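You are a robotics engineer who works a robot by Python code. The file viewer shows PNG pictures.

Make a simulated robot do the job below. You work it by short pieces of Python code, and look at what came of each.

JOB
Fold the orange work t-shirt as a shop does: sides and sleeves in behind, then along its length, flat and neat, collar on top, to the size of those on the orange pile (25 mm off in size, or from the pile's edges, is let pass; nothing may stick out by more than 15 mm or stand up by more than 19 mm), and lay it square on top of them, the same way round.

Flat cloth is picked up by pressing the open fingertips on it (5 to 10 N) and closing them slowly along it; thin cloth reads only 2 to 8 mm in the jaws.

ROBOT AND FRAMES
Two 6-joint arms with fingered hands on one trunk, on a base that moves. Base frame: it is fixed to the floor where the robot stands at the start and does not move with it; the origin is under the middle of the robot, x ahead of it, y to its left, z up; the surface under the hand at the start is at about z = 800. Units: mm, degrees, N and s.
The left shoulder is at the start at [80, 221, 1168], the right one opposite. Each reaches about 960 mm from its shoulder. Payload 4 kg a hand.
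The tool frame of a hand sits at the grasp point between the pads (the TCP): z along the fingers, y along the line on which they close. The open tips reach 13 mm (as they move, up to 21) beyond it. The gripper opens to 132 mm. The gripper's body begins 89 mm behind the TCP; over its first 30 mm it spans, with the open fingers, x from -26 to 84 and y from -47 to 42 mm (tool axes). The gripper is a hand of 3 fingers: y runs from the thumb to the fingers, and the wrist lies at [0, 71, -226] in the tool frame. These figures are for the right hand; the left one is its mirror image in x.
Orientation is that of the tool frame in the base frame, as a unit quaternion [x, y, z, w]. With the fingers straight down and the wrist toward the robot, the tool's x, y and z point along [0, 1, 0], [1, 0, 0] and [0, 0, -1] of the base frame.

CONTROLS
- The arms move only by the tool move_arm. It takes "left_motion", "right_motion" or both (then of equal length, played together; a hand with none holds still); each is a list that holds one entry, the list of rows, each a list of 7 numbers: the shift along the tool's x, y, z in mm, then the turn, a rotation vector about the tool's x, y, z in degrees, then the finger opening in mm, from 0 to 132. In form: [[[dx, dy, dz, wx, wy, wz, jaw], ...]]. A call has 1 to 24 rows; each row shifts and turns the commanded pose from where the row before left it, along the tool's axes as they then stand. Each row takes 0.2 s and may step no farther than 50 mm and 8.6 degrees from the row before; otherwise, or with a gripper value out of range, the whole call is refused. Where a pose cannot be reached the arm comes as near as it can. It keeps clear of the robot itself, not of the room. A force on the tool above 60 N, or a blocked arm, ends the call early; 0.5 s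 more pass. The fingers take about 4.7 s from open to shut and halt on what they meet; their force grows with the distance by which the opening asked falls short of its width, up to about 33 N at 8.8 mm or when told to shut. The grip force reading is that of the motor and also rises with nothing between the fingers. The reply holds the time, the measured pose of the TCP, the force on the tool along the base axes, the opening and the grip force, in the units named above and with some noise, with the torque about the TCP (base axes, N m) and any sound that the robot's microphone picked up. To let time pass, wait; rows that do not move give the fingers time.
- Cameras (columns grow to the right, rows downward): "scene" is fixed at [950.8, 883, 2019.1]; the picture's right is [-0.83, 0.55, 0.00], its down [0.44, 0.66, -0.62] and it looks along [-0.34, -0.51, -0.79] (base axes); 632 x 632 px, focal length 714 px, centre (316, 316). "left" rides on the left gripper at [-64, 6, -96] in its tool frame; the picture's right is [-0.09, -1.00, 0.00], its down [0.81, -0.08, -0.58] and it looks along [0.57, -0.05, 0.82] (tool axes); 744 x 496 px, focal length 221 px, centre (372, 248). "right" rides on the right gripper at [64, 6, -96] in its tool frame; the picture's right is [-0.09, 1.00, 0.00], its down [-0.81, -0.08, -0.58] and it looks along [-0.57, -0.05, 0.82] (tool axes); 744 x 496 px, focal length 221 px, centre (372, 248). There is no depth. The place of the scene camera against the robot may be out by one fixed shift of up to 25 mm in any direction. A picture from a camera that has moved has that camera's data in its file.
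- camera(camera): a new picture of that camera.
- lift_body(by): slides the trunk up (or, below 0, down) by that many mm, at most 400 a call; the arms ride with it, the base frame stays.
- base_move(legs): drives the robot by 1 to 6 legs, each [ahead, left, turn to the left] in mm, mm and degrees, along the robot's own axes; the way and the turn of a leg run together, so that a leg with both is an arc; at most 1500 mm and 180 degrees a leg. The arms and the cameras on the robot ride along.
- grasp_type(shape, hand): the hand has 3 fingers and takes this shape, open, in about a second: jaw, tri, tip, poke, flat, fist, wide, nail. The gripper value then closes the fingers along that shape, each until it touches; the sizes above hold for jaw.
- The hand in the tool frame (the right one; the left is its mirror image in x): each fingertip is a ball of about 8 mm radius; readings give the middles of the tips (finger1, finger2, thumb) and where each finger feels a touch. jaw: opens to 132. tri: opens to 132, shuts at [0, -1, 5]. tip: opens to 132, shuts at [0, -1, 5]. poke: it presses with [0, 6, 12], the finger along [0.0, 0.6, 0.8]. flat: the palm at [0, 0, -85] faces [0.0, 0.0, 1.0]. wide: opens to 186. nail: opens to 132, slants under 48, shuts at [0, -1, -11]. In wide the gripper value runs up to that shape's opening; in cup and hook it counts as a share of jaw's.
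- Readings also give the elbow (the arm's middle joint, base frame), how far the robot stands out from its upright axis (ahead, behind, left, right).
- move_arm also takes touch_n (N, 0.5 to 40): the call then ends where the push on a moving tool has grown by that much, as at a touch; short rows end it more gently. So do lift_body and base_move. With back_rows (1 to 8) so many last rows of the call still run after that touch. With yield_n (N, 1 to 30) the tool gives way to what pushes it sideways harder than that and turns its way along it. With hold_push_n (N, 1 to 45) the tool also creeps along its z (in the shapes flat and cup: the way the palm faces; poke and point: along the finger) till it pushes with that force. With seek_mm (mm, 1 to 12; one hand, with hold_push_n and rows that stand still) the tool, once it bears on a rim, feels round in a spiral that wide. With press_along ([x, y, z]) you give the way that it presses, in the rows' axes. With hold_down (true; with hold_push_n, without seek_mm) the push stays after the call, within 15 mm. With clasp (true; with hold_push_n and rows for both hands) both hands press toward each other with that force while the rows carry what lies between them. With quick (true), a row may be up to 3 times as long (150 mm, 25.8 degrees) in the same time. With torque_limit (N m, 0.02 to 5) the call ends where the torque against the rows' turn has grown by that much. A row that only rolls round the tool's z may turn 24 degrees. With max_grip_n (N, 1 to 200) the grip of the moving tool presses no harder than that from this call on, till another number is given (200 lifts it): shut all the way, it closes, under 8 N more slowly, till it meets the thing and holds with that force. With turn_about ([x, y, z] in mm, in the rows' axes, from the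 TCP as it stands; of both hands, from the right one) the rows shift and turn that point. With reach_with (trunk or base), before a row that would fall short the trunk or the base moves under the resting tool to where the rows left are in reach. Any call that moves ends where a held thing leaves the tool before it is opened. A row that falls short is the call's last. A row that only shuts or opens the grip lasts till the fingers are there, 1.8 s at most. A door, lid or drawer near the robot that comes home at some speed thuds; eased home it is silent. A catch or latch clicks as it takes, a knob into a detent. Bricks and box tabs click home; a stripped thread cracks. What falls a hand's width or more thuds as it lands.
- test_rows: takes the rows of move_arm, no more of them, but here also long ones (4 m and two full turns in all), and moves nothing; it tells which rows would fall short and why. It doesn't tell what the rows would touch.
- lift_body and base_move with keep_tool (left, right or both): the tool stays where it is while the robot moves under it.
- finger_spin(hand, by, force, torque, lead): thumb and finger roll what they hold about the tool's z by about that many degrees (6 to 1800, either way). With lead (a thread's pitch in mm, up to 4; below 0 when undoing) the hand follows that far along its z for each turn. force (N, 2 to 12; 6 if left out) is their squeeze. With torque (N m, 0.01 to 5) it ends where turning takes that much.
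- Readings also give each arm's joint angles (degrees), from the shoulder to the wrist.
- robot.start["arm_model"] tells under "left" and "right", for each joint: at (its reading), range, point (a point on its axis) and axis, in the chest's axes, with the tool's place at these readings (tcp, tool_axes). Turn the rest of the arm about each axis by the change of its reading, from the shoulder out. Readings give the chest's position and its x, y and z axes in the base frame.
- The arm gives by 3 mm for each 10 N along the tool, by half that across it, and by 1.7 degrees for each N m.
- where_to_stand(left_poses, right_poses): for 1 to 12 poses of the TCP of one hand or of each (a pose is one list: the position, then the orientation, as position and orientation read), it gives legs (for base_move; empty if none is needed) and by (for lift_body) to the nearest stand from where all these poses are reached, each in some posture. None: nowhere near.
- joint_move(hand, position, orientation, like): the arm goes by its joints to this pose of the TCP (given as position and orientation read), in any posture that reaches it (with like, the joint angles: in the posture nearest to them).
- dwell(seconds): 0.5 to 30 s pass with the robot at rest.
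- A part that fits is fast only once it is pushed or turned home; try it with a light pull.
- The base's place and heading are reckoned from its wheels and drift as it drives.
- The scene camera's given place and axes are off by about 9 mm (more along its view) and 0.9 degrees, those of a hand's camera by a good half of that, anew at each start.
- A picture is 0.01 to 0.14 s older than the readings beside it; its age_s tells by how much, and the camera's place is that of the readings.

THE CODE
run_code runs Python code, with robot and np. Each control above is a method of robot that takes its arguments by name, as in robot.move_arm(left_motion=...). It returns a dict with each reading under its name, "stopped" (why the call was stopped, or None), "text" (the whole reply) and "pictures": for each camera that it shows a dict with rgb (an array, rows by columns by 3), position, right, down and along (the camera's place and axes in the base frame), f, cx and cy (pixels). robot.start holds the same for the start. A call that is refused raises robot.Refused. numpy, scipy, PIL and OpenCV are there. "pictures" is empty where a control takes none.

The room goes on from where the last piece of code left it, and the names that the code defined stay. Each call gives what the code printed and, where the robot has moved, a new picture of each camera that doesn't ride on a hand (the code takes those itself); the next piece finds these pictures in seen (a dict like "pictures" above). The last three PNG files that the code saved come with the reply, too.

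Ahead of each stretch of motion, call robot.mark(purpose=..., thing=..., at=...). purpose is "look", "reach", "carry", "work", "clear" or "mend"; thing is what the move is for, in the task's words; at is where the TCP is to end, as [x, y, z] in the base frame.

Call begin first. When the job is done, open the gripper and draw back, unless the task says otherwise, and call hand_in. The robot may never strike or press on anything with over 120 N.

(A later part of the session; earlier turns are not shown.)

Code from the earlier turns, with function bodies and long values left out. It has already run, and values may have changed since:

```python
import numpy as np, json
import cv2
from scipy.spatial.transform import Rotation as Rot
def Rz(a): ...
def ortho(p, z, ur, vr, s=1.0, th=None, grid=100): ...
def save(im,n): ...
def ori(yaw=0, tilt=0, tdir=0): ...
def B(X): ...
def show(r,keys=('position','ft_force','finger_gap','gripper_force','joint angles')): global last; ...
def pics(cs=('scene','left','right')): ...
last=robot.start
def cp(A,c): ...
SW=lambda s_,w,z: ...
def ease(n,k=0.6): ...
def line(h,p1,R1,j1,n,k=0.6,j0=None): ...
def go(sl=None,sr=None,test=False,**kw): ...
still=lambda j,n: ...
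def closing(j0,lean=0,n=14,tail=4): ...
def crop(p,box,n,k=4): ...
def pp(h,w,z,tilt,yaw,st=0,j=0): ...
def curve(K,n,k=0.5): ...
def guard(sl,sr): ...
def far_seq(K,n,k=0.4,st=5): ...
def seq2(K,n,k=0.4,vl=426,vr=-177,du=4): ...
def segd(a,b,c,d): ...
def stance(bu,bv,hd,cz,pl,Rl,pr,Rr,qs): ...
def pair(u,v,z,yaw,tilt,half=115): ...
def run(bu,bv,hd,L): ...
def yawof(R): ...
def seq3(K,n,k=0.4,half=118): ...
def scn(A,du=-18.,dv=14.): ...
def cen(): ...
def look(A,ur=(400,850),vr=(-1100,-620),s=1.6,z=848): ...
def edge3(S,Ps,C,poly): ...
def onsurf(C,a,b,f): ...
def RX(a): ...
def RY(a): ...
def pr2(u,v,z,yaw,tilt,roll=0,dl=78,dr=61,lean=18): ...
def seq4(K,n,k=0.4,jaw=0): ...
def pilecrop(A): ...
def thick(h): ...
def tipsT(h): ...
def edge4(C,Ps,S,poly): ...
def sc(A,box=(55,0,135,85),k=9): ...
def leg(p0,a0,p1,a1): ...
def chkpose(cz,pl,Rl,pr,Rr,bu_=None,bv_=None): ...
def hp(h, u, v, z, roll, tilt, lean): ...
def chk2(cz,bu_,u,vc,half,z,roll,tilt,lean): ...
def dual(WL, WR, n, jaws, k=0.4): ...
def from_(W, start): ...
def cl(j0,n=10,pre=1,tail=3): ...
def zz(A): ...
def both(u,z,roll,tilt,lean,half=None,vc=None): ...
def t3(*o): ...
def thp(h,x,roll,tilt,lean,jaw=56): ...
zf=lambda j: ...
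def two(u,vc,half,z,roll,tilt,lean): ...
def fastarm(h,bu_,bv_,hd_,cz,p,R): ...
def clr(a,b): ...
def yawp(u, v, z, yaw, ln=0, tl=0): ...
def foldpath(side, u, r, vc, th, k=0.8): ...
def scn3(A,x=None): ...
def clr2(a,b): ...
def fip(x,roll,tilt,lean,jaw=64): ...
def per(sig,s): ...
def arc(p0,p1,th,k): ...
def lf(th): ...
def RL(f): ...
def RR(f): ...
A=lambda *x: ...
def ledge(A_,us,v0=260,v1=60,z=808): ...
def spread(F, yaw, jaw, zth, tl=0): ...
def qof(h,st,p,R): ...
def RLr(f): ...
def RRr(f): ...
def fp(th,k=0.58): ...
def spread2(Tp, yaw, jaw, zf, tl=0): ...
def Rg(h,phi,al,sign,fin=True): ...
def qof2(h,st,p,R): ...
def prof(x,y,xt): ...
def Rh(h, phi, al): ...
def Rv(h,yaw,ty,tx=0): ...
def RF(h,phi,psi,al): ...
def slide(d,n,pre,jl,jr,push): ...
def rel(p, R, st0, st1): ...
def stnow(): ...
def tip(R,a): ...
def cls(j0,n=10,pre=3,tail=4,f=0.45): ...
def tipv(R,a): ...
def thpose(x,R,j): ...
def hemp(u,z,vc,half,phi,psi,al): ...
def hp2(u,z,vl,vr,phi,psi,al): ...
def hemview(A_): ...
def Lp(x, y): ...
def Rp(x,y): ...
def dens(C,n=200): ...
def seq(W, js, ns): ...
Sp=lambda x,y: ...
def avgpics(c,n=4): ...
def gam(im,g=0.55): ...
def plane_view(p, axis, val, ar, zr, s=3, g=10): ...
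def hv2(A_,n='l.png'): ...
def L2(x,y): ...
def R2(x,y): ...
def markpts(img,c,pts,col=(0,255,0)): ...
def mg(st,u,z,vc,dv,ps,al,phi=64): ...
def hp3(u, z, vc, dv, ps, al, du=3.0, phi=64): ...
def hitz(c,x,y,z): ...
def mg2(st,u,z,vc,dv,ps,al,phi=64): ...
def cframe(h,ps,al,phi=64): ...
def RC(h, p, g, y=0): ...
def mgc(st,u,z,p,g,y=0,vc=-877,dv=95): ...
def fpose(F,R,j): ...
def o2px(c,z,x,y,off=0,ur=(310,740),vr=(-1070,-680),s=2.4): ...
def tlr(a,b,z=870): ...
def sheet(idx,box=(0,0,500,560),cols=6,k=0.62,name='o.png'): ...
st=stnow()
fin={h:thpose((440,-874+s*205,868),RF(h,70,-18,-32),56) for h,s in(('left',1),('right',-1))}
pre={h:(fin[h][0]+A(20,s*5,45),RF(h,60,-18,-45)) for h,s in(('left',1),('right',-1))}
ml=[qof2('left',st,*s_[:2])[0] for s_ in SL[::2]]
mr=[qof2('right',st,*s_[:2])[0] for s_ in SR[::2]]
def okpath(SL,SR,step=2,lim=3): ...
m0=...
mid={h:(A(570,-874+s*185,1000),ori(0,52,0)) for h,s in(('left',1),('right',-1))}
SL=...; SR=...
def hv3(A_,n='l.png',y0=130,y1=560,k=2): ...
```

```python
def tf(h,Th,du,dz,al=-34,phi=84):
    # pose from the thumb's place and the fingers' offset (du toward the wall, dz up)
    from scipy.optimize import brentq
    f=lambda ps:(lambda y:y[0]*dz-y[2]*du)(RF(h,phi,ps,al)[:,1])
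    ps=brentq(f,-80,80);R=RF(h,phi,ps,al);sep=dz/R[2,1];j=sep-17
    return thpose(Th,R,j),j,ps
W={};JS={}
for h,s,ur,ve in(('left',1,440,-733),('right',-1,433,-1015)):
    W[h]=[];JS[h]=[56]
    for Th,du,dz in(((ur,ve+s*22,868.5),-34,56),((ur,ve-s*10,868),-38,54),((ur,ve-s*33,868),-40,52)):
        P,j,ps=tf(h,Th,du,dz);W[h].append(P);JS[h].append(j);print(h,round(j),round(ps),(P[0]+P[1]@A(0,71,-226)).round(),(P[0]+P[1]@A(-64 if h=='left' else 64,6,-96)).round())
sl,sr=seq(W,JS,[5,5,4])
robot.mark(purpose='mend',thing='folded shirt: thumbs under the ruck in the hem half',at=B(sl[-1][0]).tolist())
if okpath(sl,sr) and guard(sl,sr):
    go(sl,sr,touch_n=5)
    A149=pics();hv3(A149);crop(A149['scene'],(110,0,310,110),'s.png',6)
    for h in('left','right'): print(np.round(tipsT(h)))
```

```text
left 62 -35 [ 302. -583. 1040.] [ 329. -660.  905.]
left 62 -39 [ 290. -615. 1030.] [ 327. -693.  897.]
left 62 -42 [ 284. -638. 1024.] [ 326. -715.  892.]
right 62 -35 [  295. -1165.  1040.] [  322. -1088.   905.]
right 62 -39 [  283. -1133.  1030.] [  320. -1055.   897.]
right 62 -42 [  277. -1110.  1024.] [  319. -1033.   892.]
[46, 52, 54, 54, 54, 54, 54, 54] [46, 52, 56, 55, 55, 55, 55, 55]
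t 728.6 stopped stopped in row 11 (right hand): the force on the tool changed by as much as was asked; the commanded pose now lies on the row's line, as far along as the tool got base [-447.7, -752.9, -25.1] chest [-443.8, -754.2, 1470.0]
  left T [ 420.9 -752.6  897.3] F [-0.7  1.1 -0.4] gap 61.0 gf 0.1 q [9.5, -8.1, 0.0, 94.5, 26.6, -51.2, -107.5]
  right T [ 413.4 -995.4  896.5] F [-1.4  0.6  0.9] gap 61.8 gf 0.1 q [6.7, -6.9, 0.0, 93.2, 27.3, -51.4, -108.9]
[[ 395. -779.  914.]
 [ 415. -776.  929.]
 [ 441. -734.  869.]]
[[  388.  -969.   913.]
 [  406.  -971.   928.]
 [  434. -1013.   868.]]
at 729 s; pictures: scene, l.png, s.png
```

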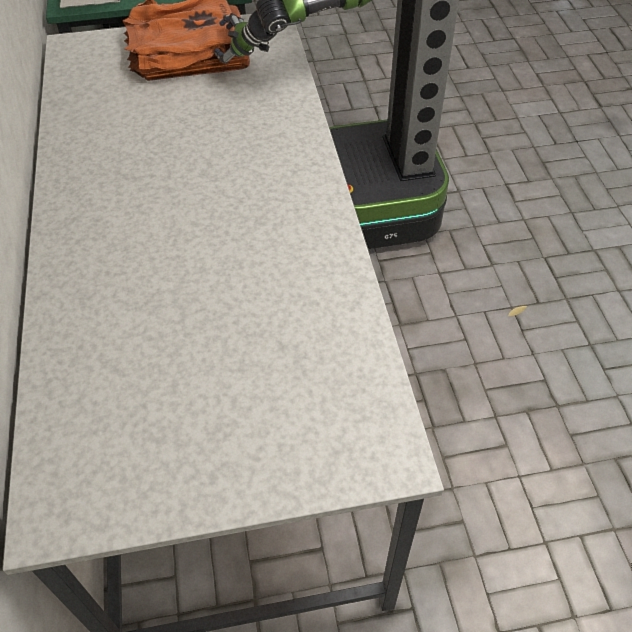

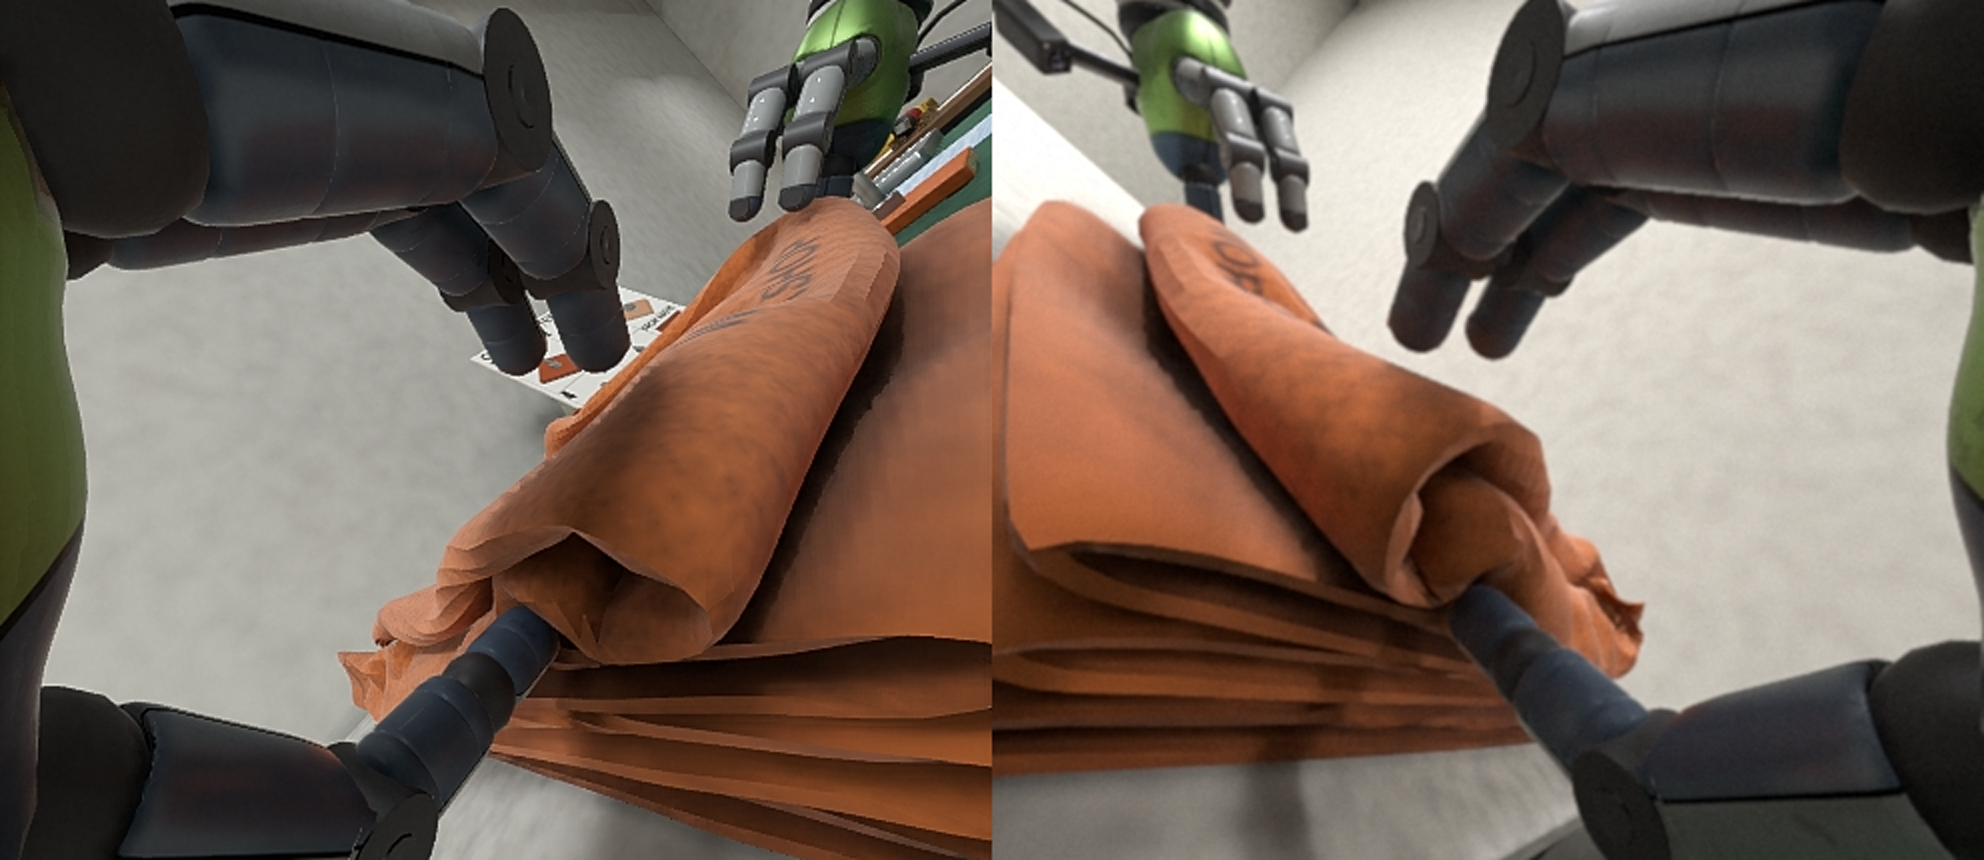

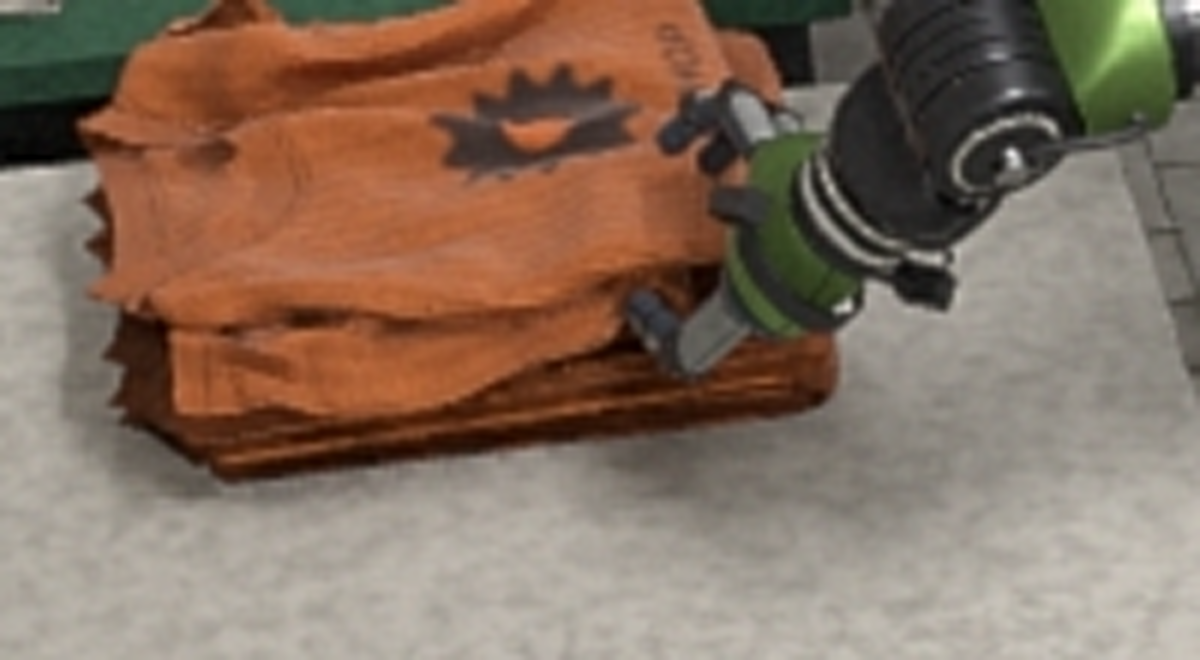

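```python
print(last['text'][:2500])
cl_,cr_=cp(A149,'left'),cp(A149,'right')
save(np.vstack([plane_view(cl_,'v',-737,(340,520),(820,930),s=6),plane_view(cr_,'v',-1010,(340,520),(820,930),s=6)]),'s.png')
```

```text
time: 728.6
left_position: [93.4, -857.2, 897.3]
left_orientation: [0.787, -0.273, 0.217, 0.509]
left_ft_force: [-0.2, 1.3, -0.4]
left_wrist_torque: [-0.11, -0.04, 0.01]
left_finger_gap: 61.0
left_gripper_force: 0.1
left_shape: jaw
left_fingertips: [[-12.2, 38.5, 4.7], [12.1, 37.3, 4.4], [0.3, -39.1, 4.1]]
left_joint angles: [9.5, -8.1, 0.0, 94.5, 26.6, -51.2, -107.5]
left_elbow: [-296.0, -583.0, 1094.0]
right_position: [-8.4, -1077.8, 896.5]
right_orientation: [0.054, 0.832, 0.382, 0.399]
right_ft_force: [-1.1, 1.1, 0.9]
right_wrist_torque: [-0.16, 0.07, -0.11]
right_finger_gap: 61.8
right_gripper_force: 0.1
right_shape: jaw
right_fingertips: [[12.6, 38.1, 5.0], [-11.9, 38.5, 4.6], [-0.2, -39.4, 5.2]]
right_joint angles: [6.7, -6.9, 0.0, 93.2, 27.3, -51.4, -108.9]
right_elbow: [-473.0, -984.0, 1093.0]
left joints allow a turn about the tool's z of: [40.0, -310.0]
right joints allow a turn about the tool's z of: [310.0, -30.0]
trunk travel left (down, up): [-723.0, 117.0]
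robot x, y, heading: [-447.7, -752.9, -25.1]
stands out: [570.0, 290.0, 330.0, 320.0]
chest position: [-443.8, -754.2, 1470.0]
chest axes: [[0.9069, -0.4214, -0.0019], [0.4214, 0.9069, -0.0002], [0.0018, -0.0006, 1.0]]
stopped in row 11 (right hand): the force on the tool changed by as much as was asked; the commanded pose now lies on the row's line, as far along as the tool got
at 729 s; pictures: s.png
```

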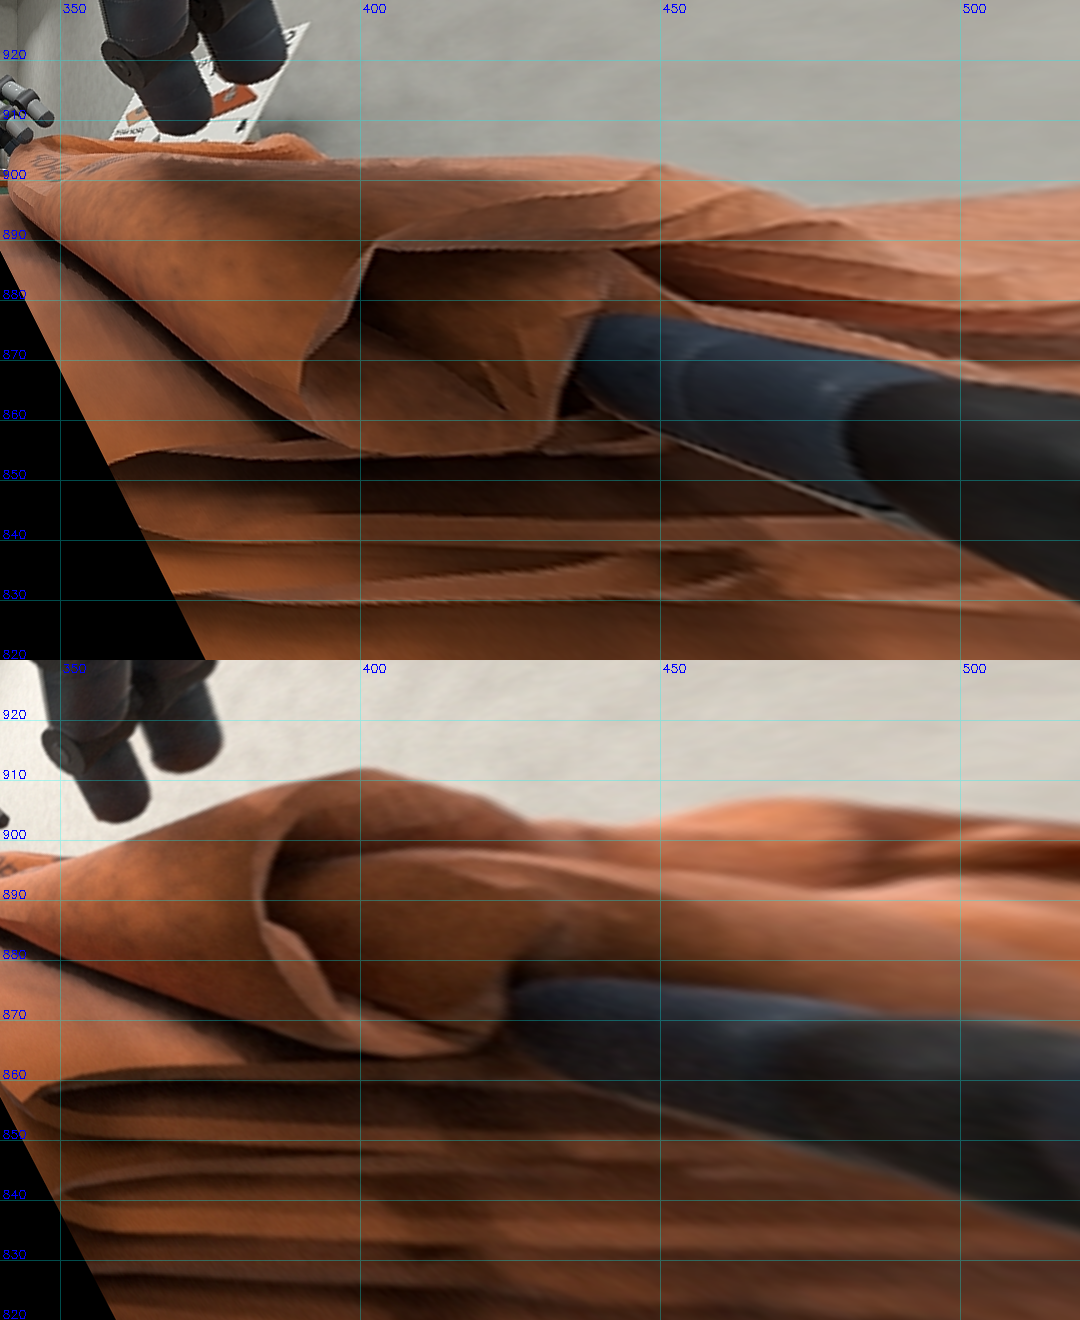

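```python
W={};JS={}
for h,s,ur,ve in(('left',1,440,-733),('right',-1,432,-1012)):
    W[h]=[];JS[h]=[61]
    for Th,du,dz in(((ur,ve-s*3,871.5),-37,52),((ur,ve-s*18,872),-37,51),((ur,ve-s*33,872),-37,50)):
        P,j,ps=tf(h,Th,du,dz,al=-36,phi=87);W[h].append(P);JS[h].append(j)
sl,sr=seq(W,JS,[2,4,4])
if guard(sl,sr):
    go(sl,sr,touch_n=4)
    A150=pics();hv3(A150);crop(A150['scene'],(110,0,310,110),'s.png',6)
    for h in('left','right'): print(np.round(tipsT(h)))
```

```text
t 731.2 stopped None base [-447.7, -752.9, -25.1] chest [-444.4, -754.2, 1470.1]
  left T [ 418.8 -785.   898.4] F [-0.4  2.1 -0.8] gap 60.6 gf 0.2 q [3.1, -8.6, 0.0, 96.2, 19.7, -49.6, -100.8]
  right T [ 411.4 -959.8  899.4] F [-1.5 -0.1  0.5] gap 60.8 gf 0.0 q [0.0, -7.5, 0.0, 95.1, 20.9, -49.9, -102.0]
[[ 392. -812.  914.]
 [ 412. -810.  928.]
 [ 439. -765.  871.]]
[[ 385. -933.  914.]
 [ 404. -935.  930.]
 [ 433. -980.  872.]]
at 732 s; pictures: scene, l.png, s.png
```

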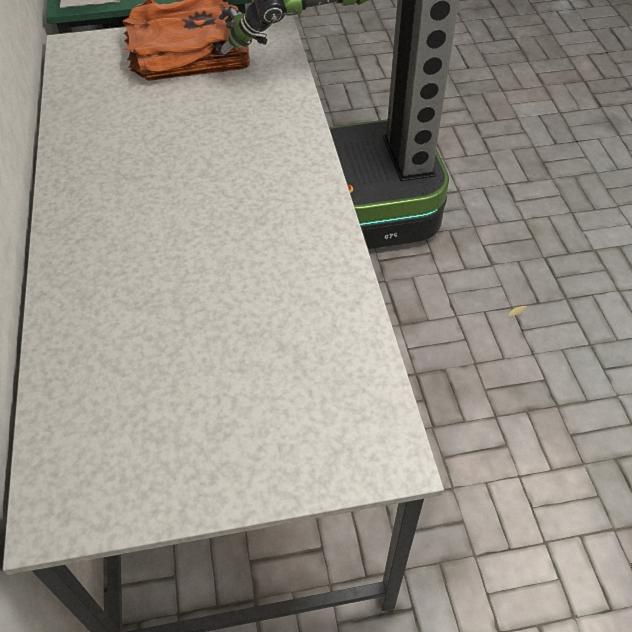

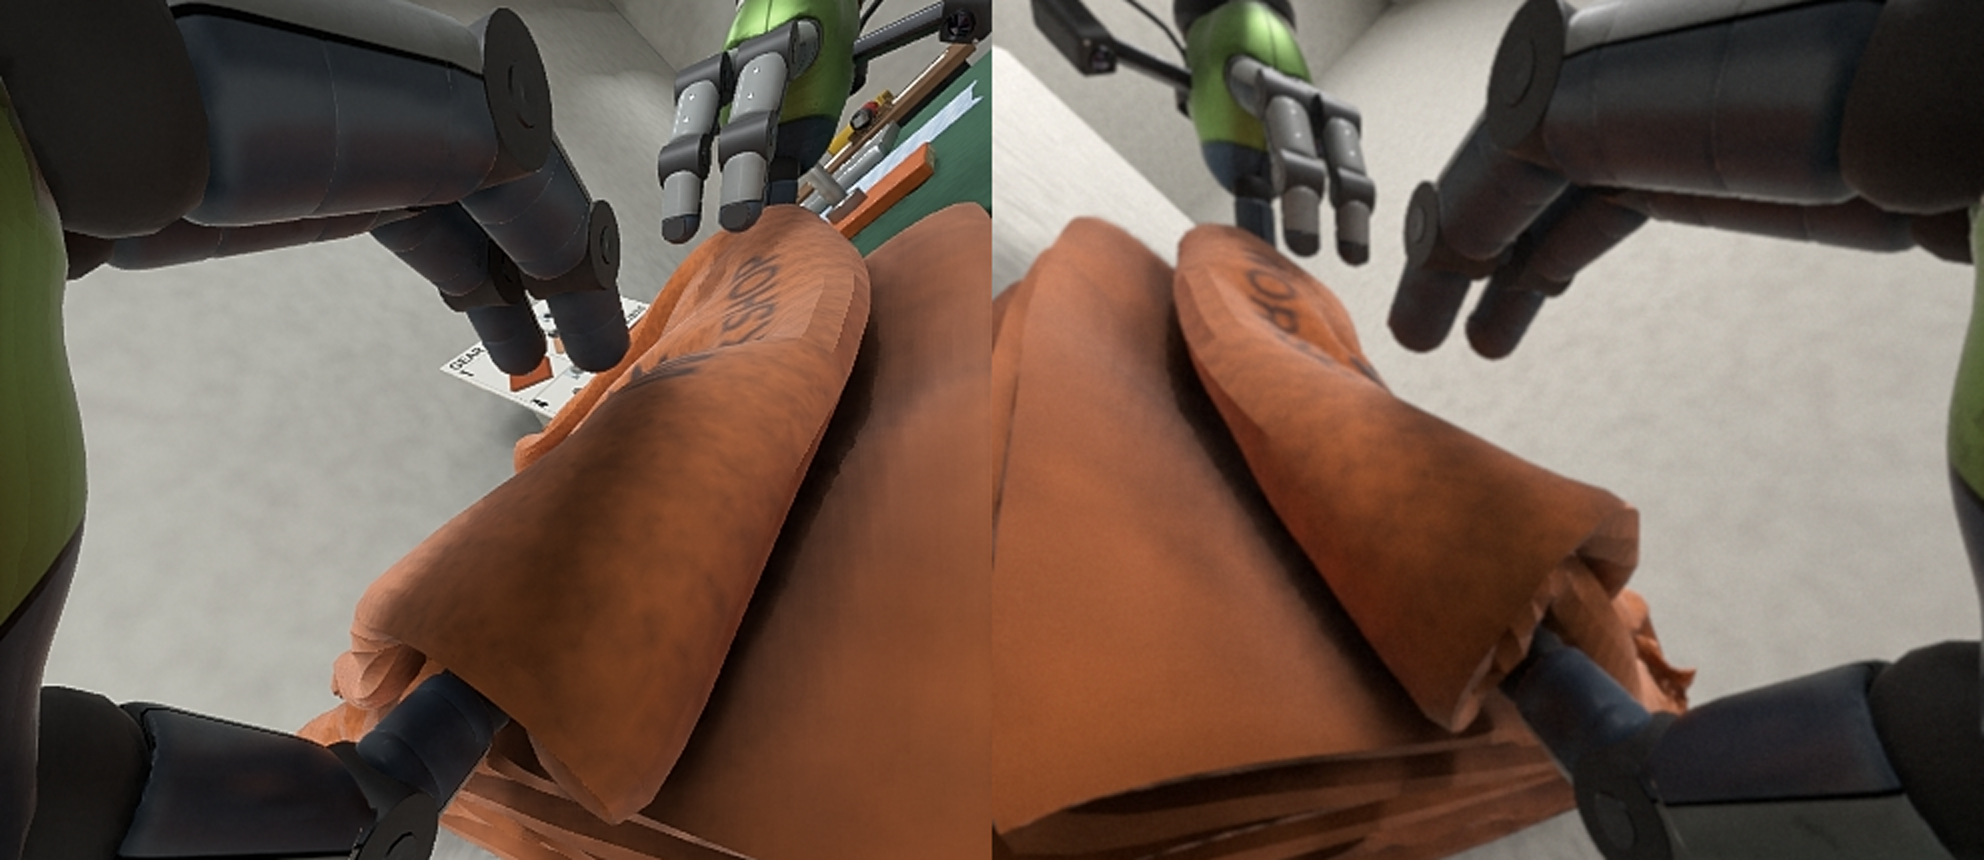

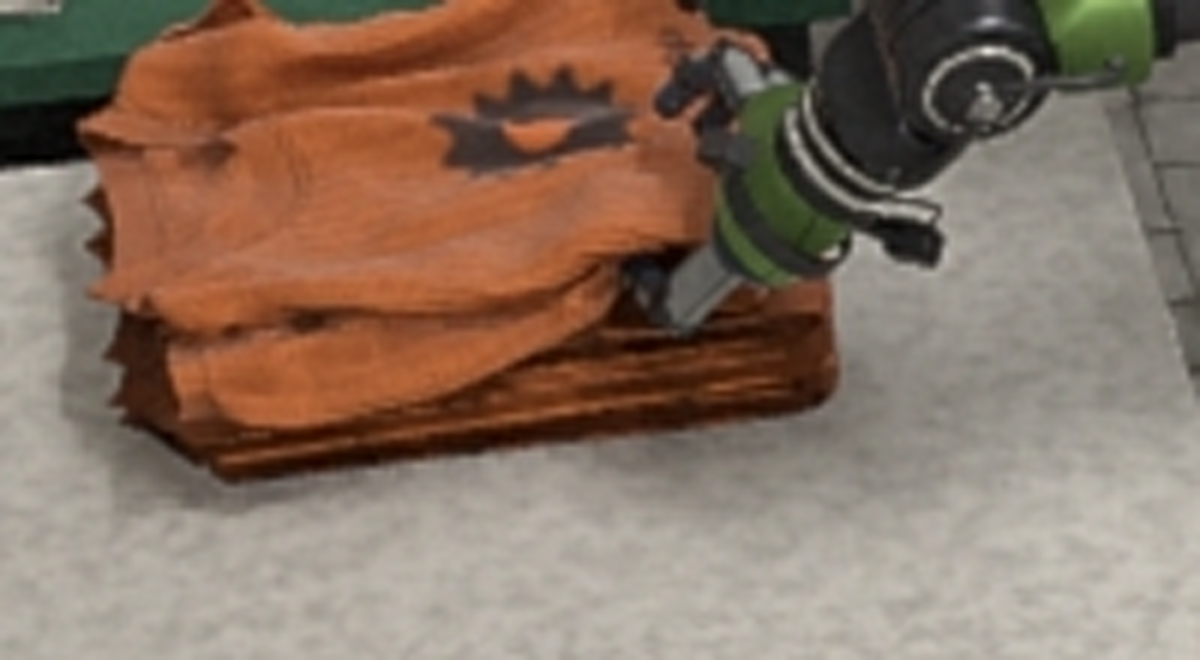

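```python
SS={}
for h,s,u0,v0 in(('left',1,439,-765),('right',-1,433,-980)):
    S_=[]
    for f in(0.25,0.5,0.75,1):
        P,j,ps=tf(h,(u0,v0,872),-37,50-18*f,al=-36,phi=87);S_.append((*P,j))
    u1=381 if h=='left' else 378
    for f in np.clip(ease(19,0.3),0,1):
        P,j,ps=tf(h,(u0+(u1-u0)*f,v0+s*5*f,872),-37+(u0-u1+3)*f,32+1.5*f,al=-36,phi=87-8*f);S_.append((*P,j))
    SS[h]=S_;print(h,[round(a[2]) for a in S_],round(ps))
sl,sr=SS['left'],SS['right']
print(max(np.degrees(Rot.from_matrix(a[1].T@b[1]).magnitude()) for S_ in(sl,sr) for a,b in zip(S_[:-1],S_[1:])))
robot.mark(purpose='mend',thing='folded shirt: draw the ruck out toward the fold',at=B(sl[-1][0]).tolist())
if okpath(sl,sr,3,2) and guard(sl,sr):
    go(sl,sr,touch_n=6)
    A151=pics();hv3(A151,y0=200,y1=640);crop(A151['scene'],(110,0,310,110),'s.png',6)
    for h in('left','right'): print(np.round(tipsT(h)))
```

```text
left [55, 51, 47, 43, 41, 39, 37, 34, 32, 29, 27, 26, 25, 24, 23, 24, 24, 25, 27, 28, 30, 32, 33] 28
right [55, 51, 47, 43, 41, 39, 37, 35, 32, 30, 28, 26, 25, 24, 24, 24, 24, 25, 26, 27, 28, 30, 31] 24
6.0464569244289
[52, 55, 54, 52, 43, 25, 12, 4, 3] [54, 57, 55, 54, 46, 28, 15, 7, 6]
t 738.1 stopped None base [-447.7, -752.9, -25.1] chest [-442.4, -755.1, 1470.1]
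  left T [ 394.5 -770.9  891.1] F [-2.   3.2  1.3] gap 33.0 gf 0.1 q [3.9, 16.5, 0.0, 72.0, 13.7, -112.7, -74.9]
  right T [ 389.4 -974.3  891.3] F [-1.1  1.8  0.2] gap 32.3 gf 0.0 q [0.5, 16.4, 0.0, 72.7, 13.5, -110.2, -76.3]
[[ 395. -792.  909.]
 [ 416. -786.  898.]
 [ 381. -759.  871.]]
[[ 389. -954.  910.]
 [ 410. -959.  900.]
 [ 378. -986.  871.]]
at 738 s; pictures: scene, l.png, s.png
```

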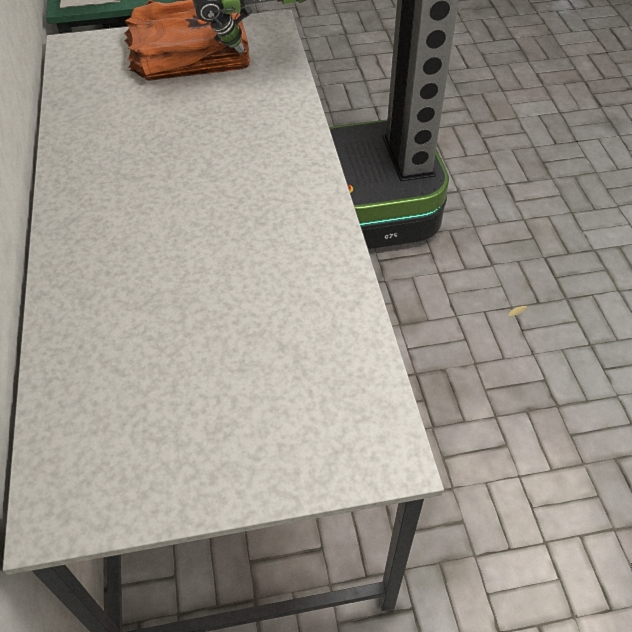

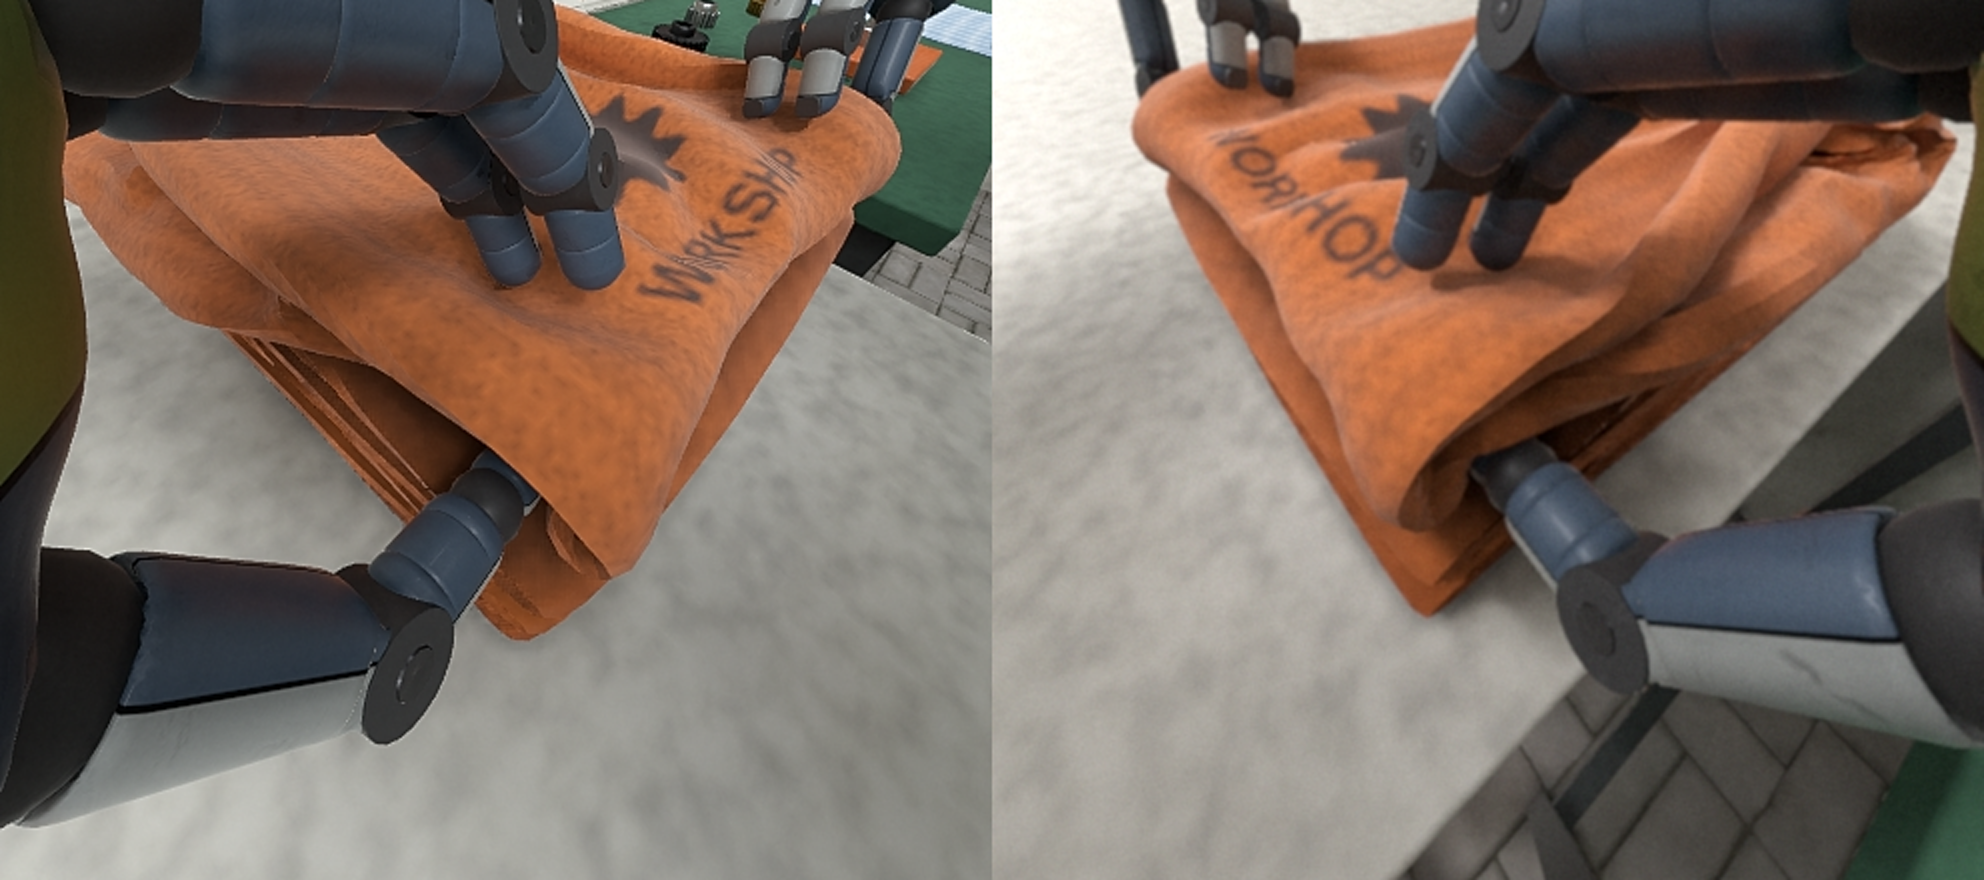

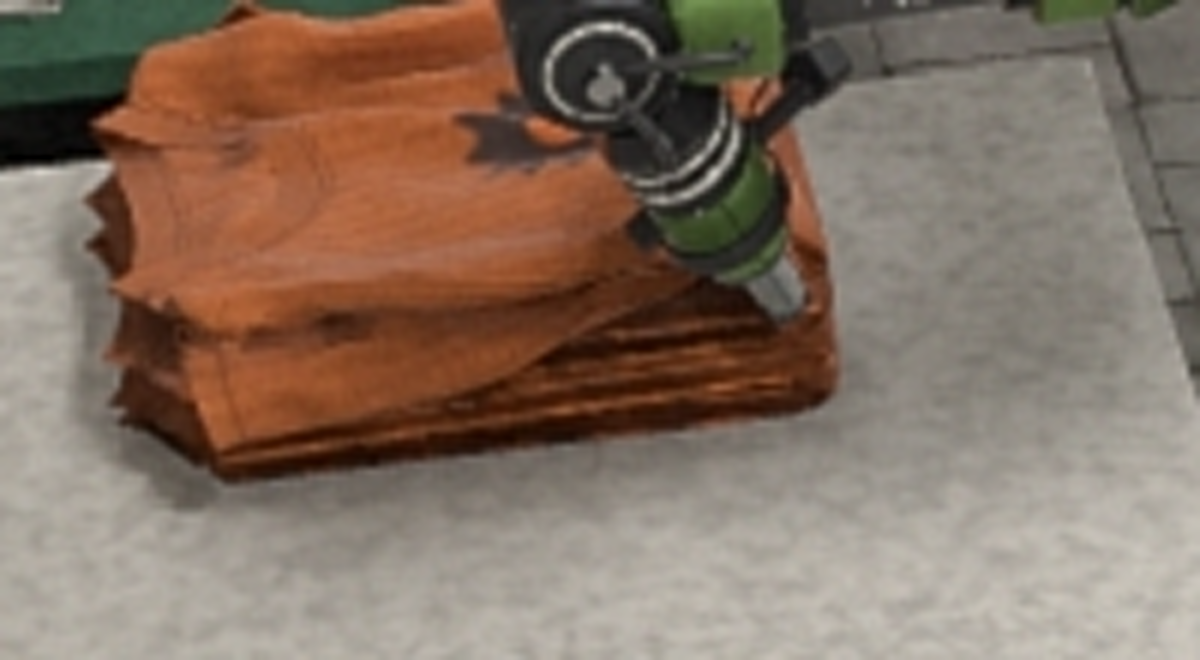

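```python
cl_,cr_=cp(A151,'left'),cp(A151,'right')
save(np.hstack([ortho(cl_,880,(310,560),(-900,-690),4,grid=20),ortho(cr_,880,(310,560),(-1060,-850),4,grid=20)]),'o.png')
def L3(x,y,y0=200): return (y0+y/2,496-x/2)
def R3(x,y,y0=200): return (744-(y0+y/2),(x-992)/2)
print('L fold corner',t3((cl_,*L3(628,572)),(cr_,*R3(1135,125))))
print('R fold corner',t3((cr_,*R3(1410,528)),(cl_,*L3(898,150))))
print('P',t3((cl_,*L3(785,160)),(cr_,*R3(1385,268))),'W',t3((cl_,*L3(672,288)),(cr_,*R3(1225,142))))
st_=(st[0],st[1],st[2],1570)
for h,v0 in(('left',-758),('right',-987)):
    for u1,uf in((368,408),(356,410)):
        for al,phi in((-36,79),(-30,70)):
            P,j,ps=tf(h,(u1,v0,872),uf-u1,34,al=al,phi=phi);print(h,u1,al,phi,round(j),round(ps),qof2(h,st_,*P)[0])
```

```text
L fold corner (array([ 352.5, -744.6,  885.1]), [array([-4.6,  5. ]), array([-0.4, -2.7])])
R fold corner (array([  348.6, -1000.9,   886.1]), [array([0.2, 0.2]), array([ 0.1, -0.1])])
P (array([ 385.3, -932.7,  890.5]), [array([-0.8,  0.7]), array([-1. , -1.1])]) W (array([ 379.9, -816.3,  893.2]), [array([ 1.5, -1.5]), array([0.8, 1.2])])
left 368 -36 79 47 42 -6
left 368 -30 70 42 38 20
left 356 -36 79 61 50 -25
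left 356 -30 70 55 47 6
right 368 -36 79 47 42 -15
right 368 -30 70 42 38 23
right 356 -36 79 61 50 -34
right 356 -30 70 55 47 -3
at 738 s; pictures: o.png
```

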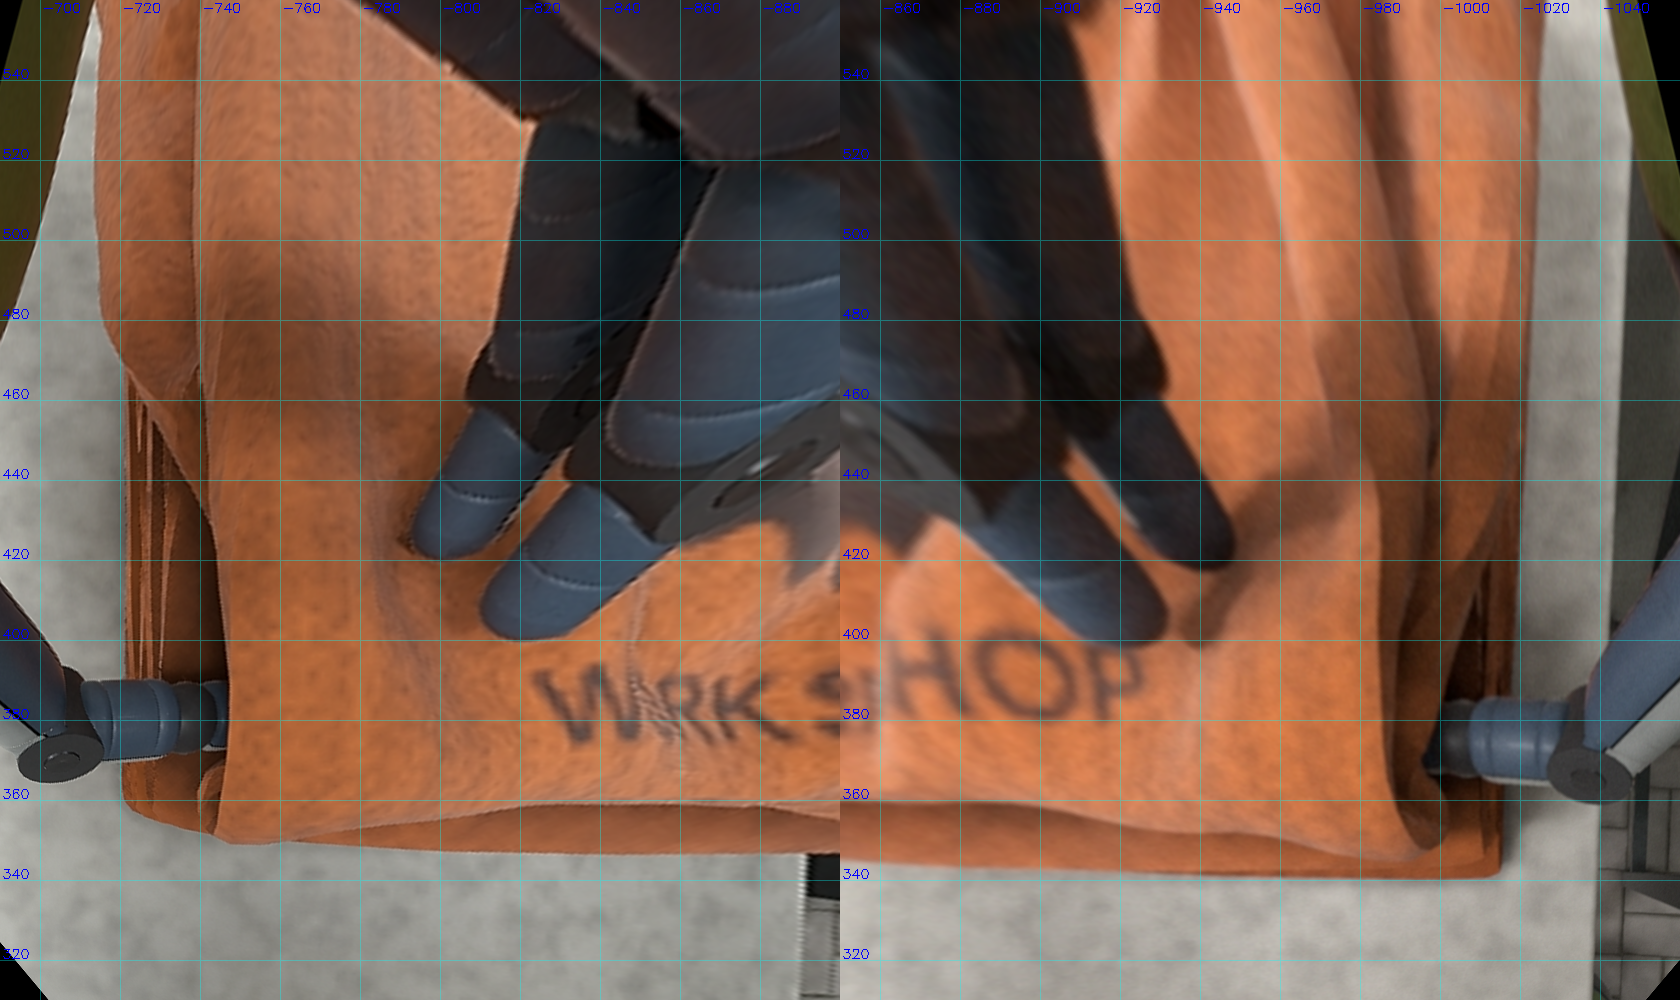

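```python
W={};JS={}
for h,s in(('left',1),('right',-1)):
    th=tipsT(h)[2]+A(0,0,1.5)
    Ra=RF(h,80,10,-32);Rb=RF(h,80,0,-28);Rc=RF(h,80,-14,-28)
    W[h]=[thpose(th,Ra,32),thpose(th+A(0,-s*2,2),Rb,20),thpose(th+A(0,-s*2,6),Rb,10),thpose(th+A(0,-s*2,8),Rb,10),thpose(th+A(3,s*5,30),Rc,10)]
    JS[h]=[33,32,20,8,0,0]
sl,sr=seq(W,JS,[4,4,3,4,7])
robot.mark(purpose='mend',thing='folded shirt: lift and spread the fold end',at=B(sl[-1][0]).tolist())
if guard(sl,sr):
    go(sl,sr)
    A152=pics();hv3(A152,y0=200,y1=640);crop(A152['scene'],(110,0,310,110),'s.png',6)
    for h in('left','right'): print(np.round(tipsT(h)))
```

```text
t 743.6 stopped None base [-447.7, -752.9, -25.1] chest [-444.3, -754.3, 1470.1]
  left T [ 380.8 -757.1  916.1] F [-1.1  1.7 -0.4] gap 13.6 gf 33.1 q [11.5, -5.5, 0.0, 98.4, 25.1, -79.8, -94.0]
  right T [ 377.7 -988.6  916. ] F [-1.2  1.3 -0.8] gap 13.3 gf 32.8 q [7.8, -3.9, 0.0, 96.8, 24.7, -79.8, -93.9]
[[ 369. -767.  921.]
 [ 392. -763.  927.]
 [ 383. -753.  907.]]
[[ 366. -978.  921.]
 [ 389. -982.  927.]
 [ 378. -992.  908.]]
at 744 s; pictures: scene, l.png, s.png
```

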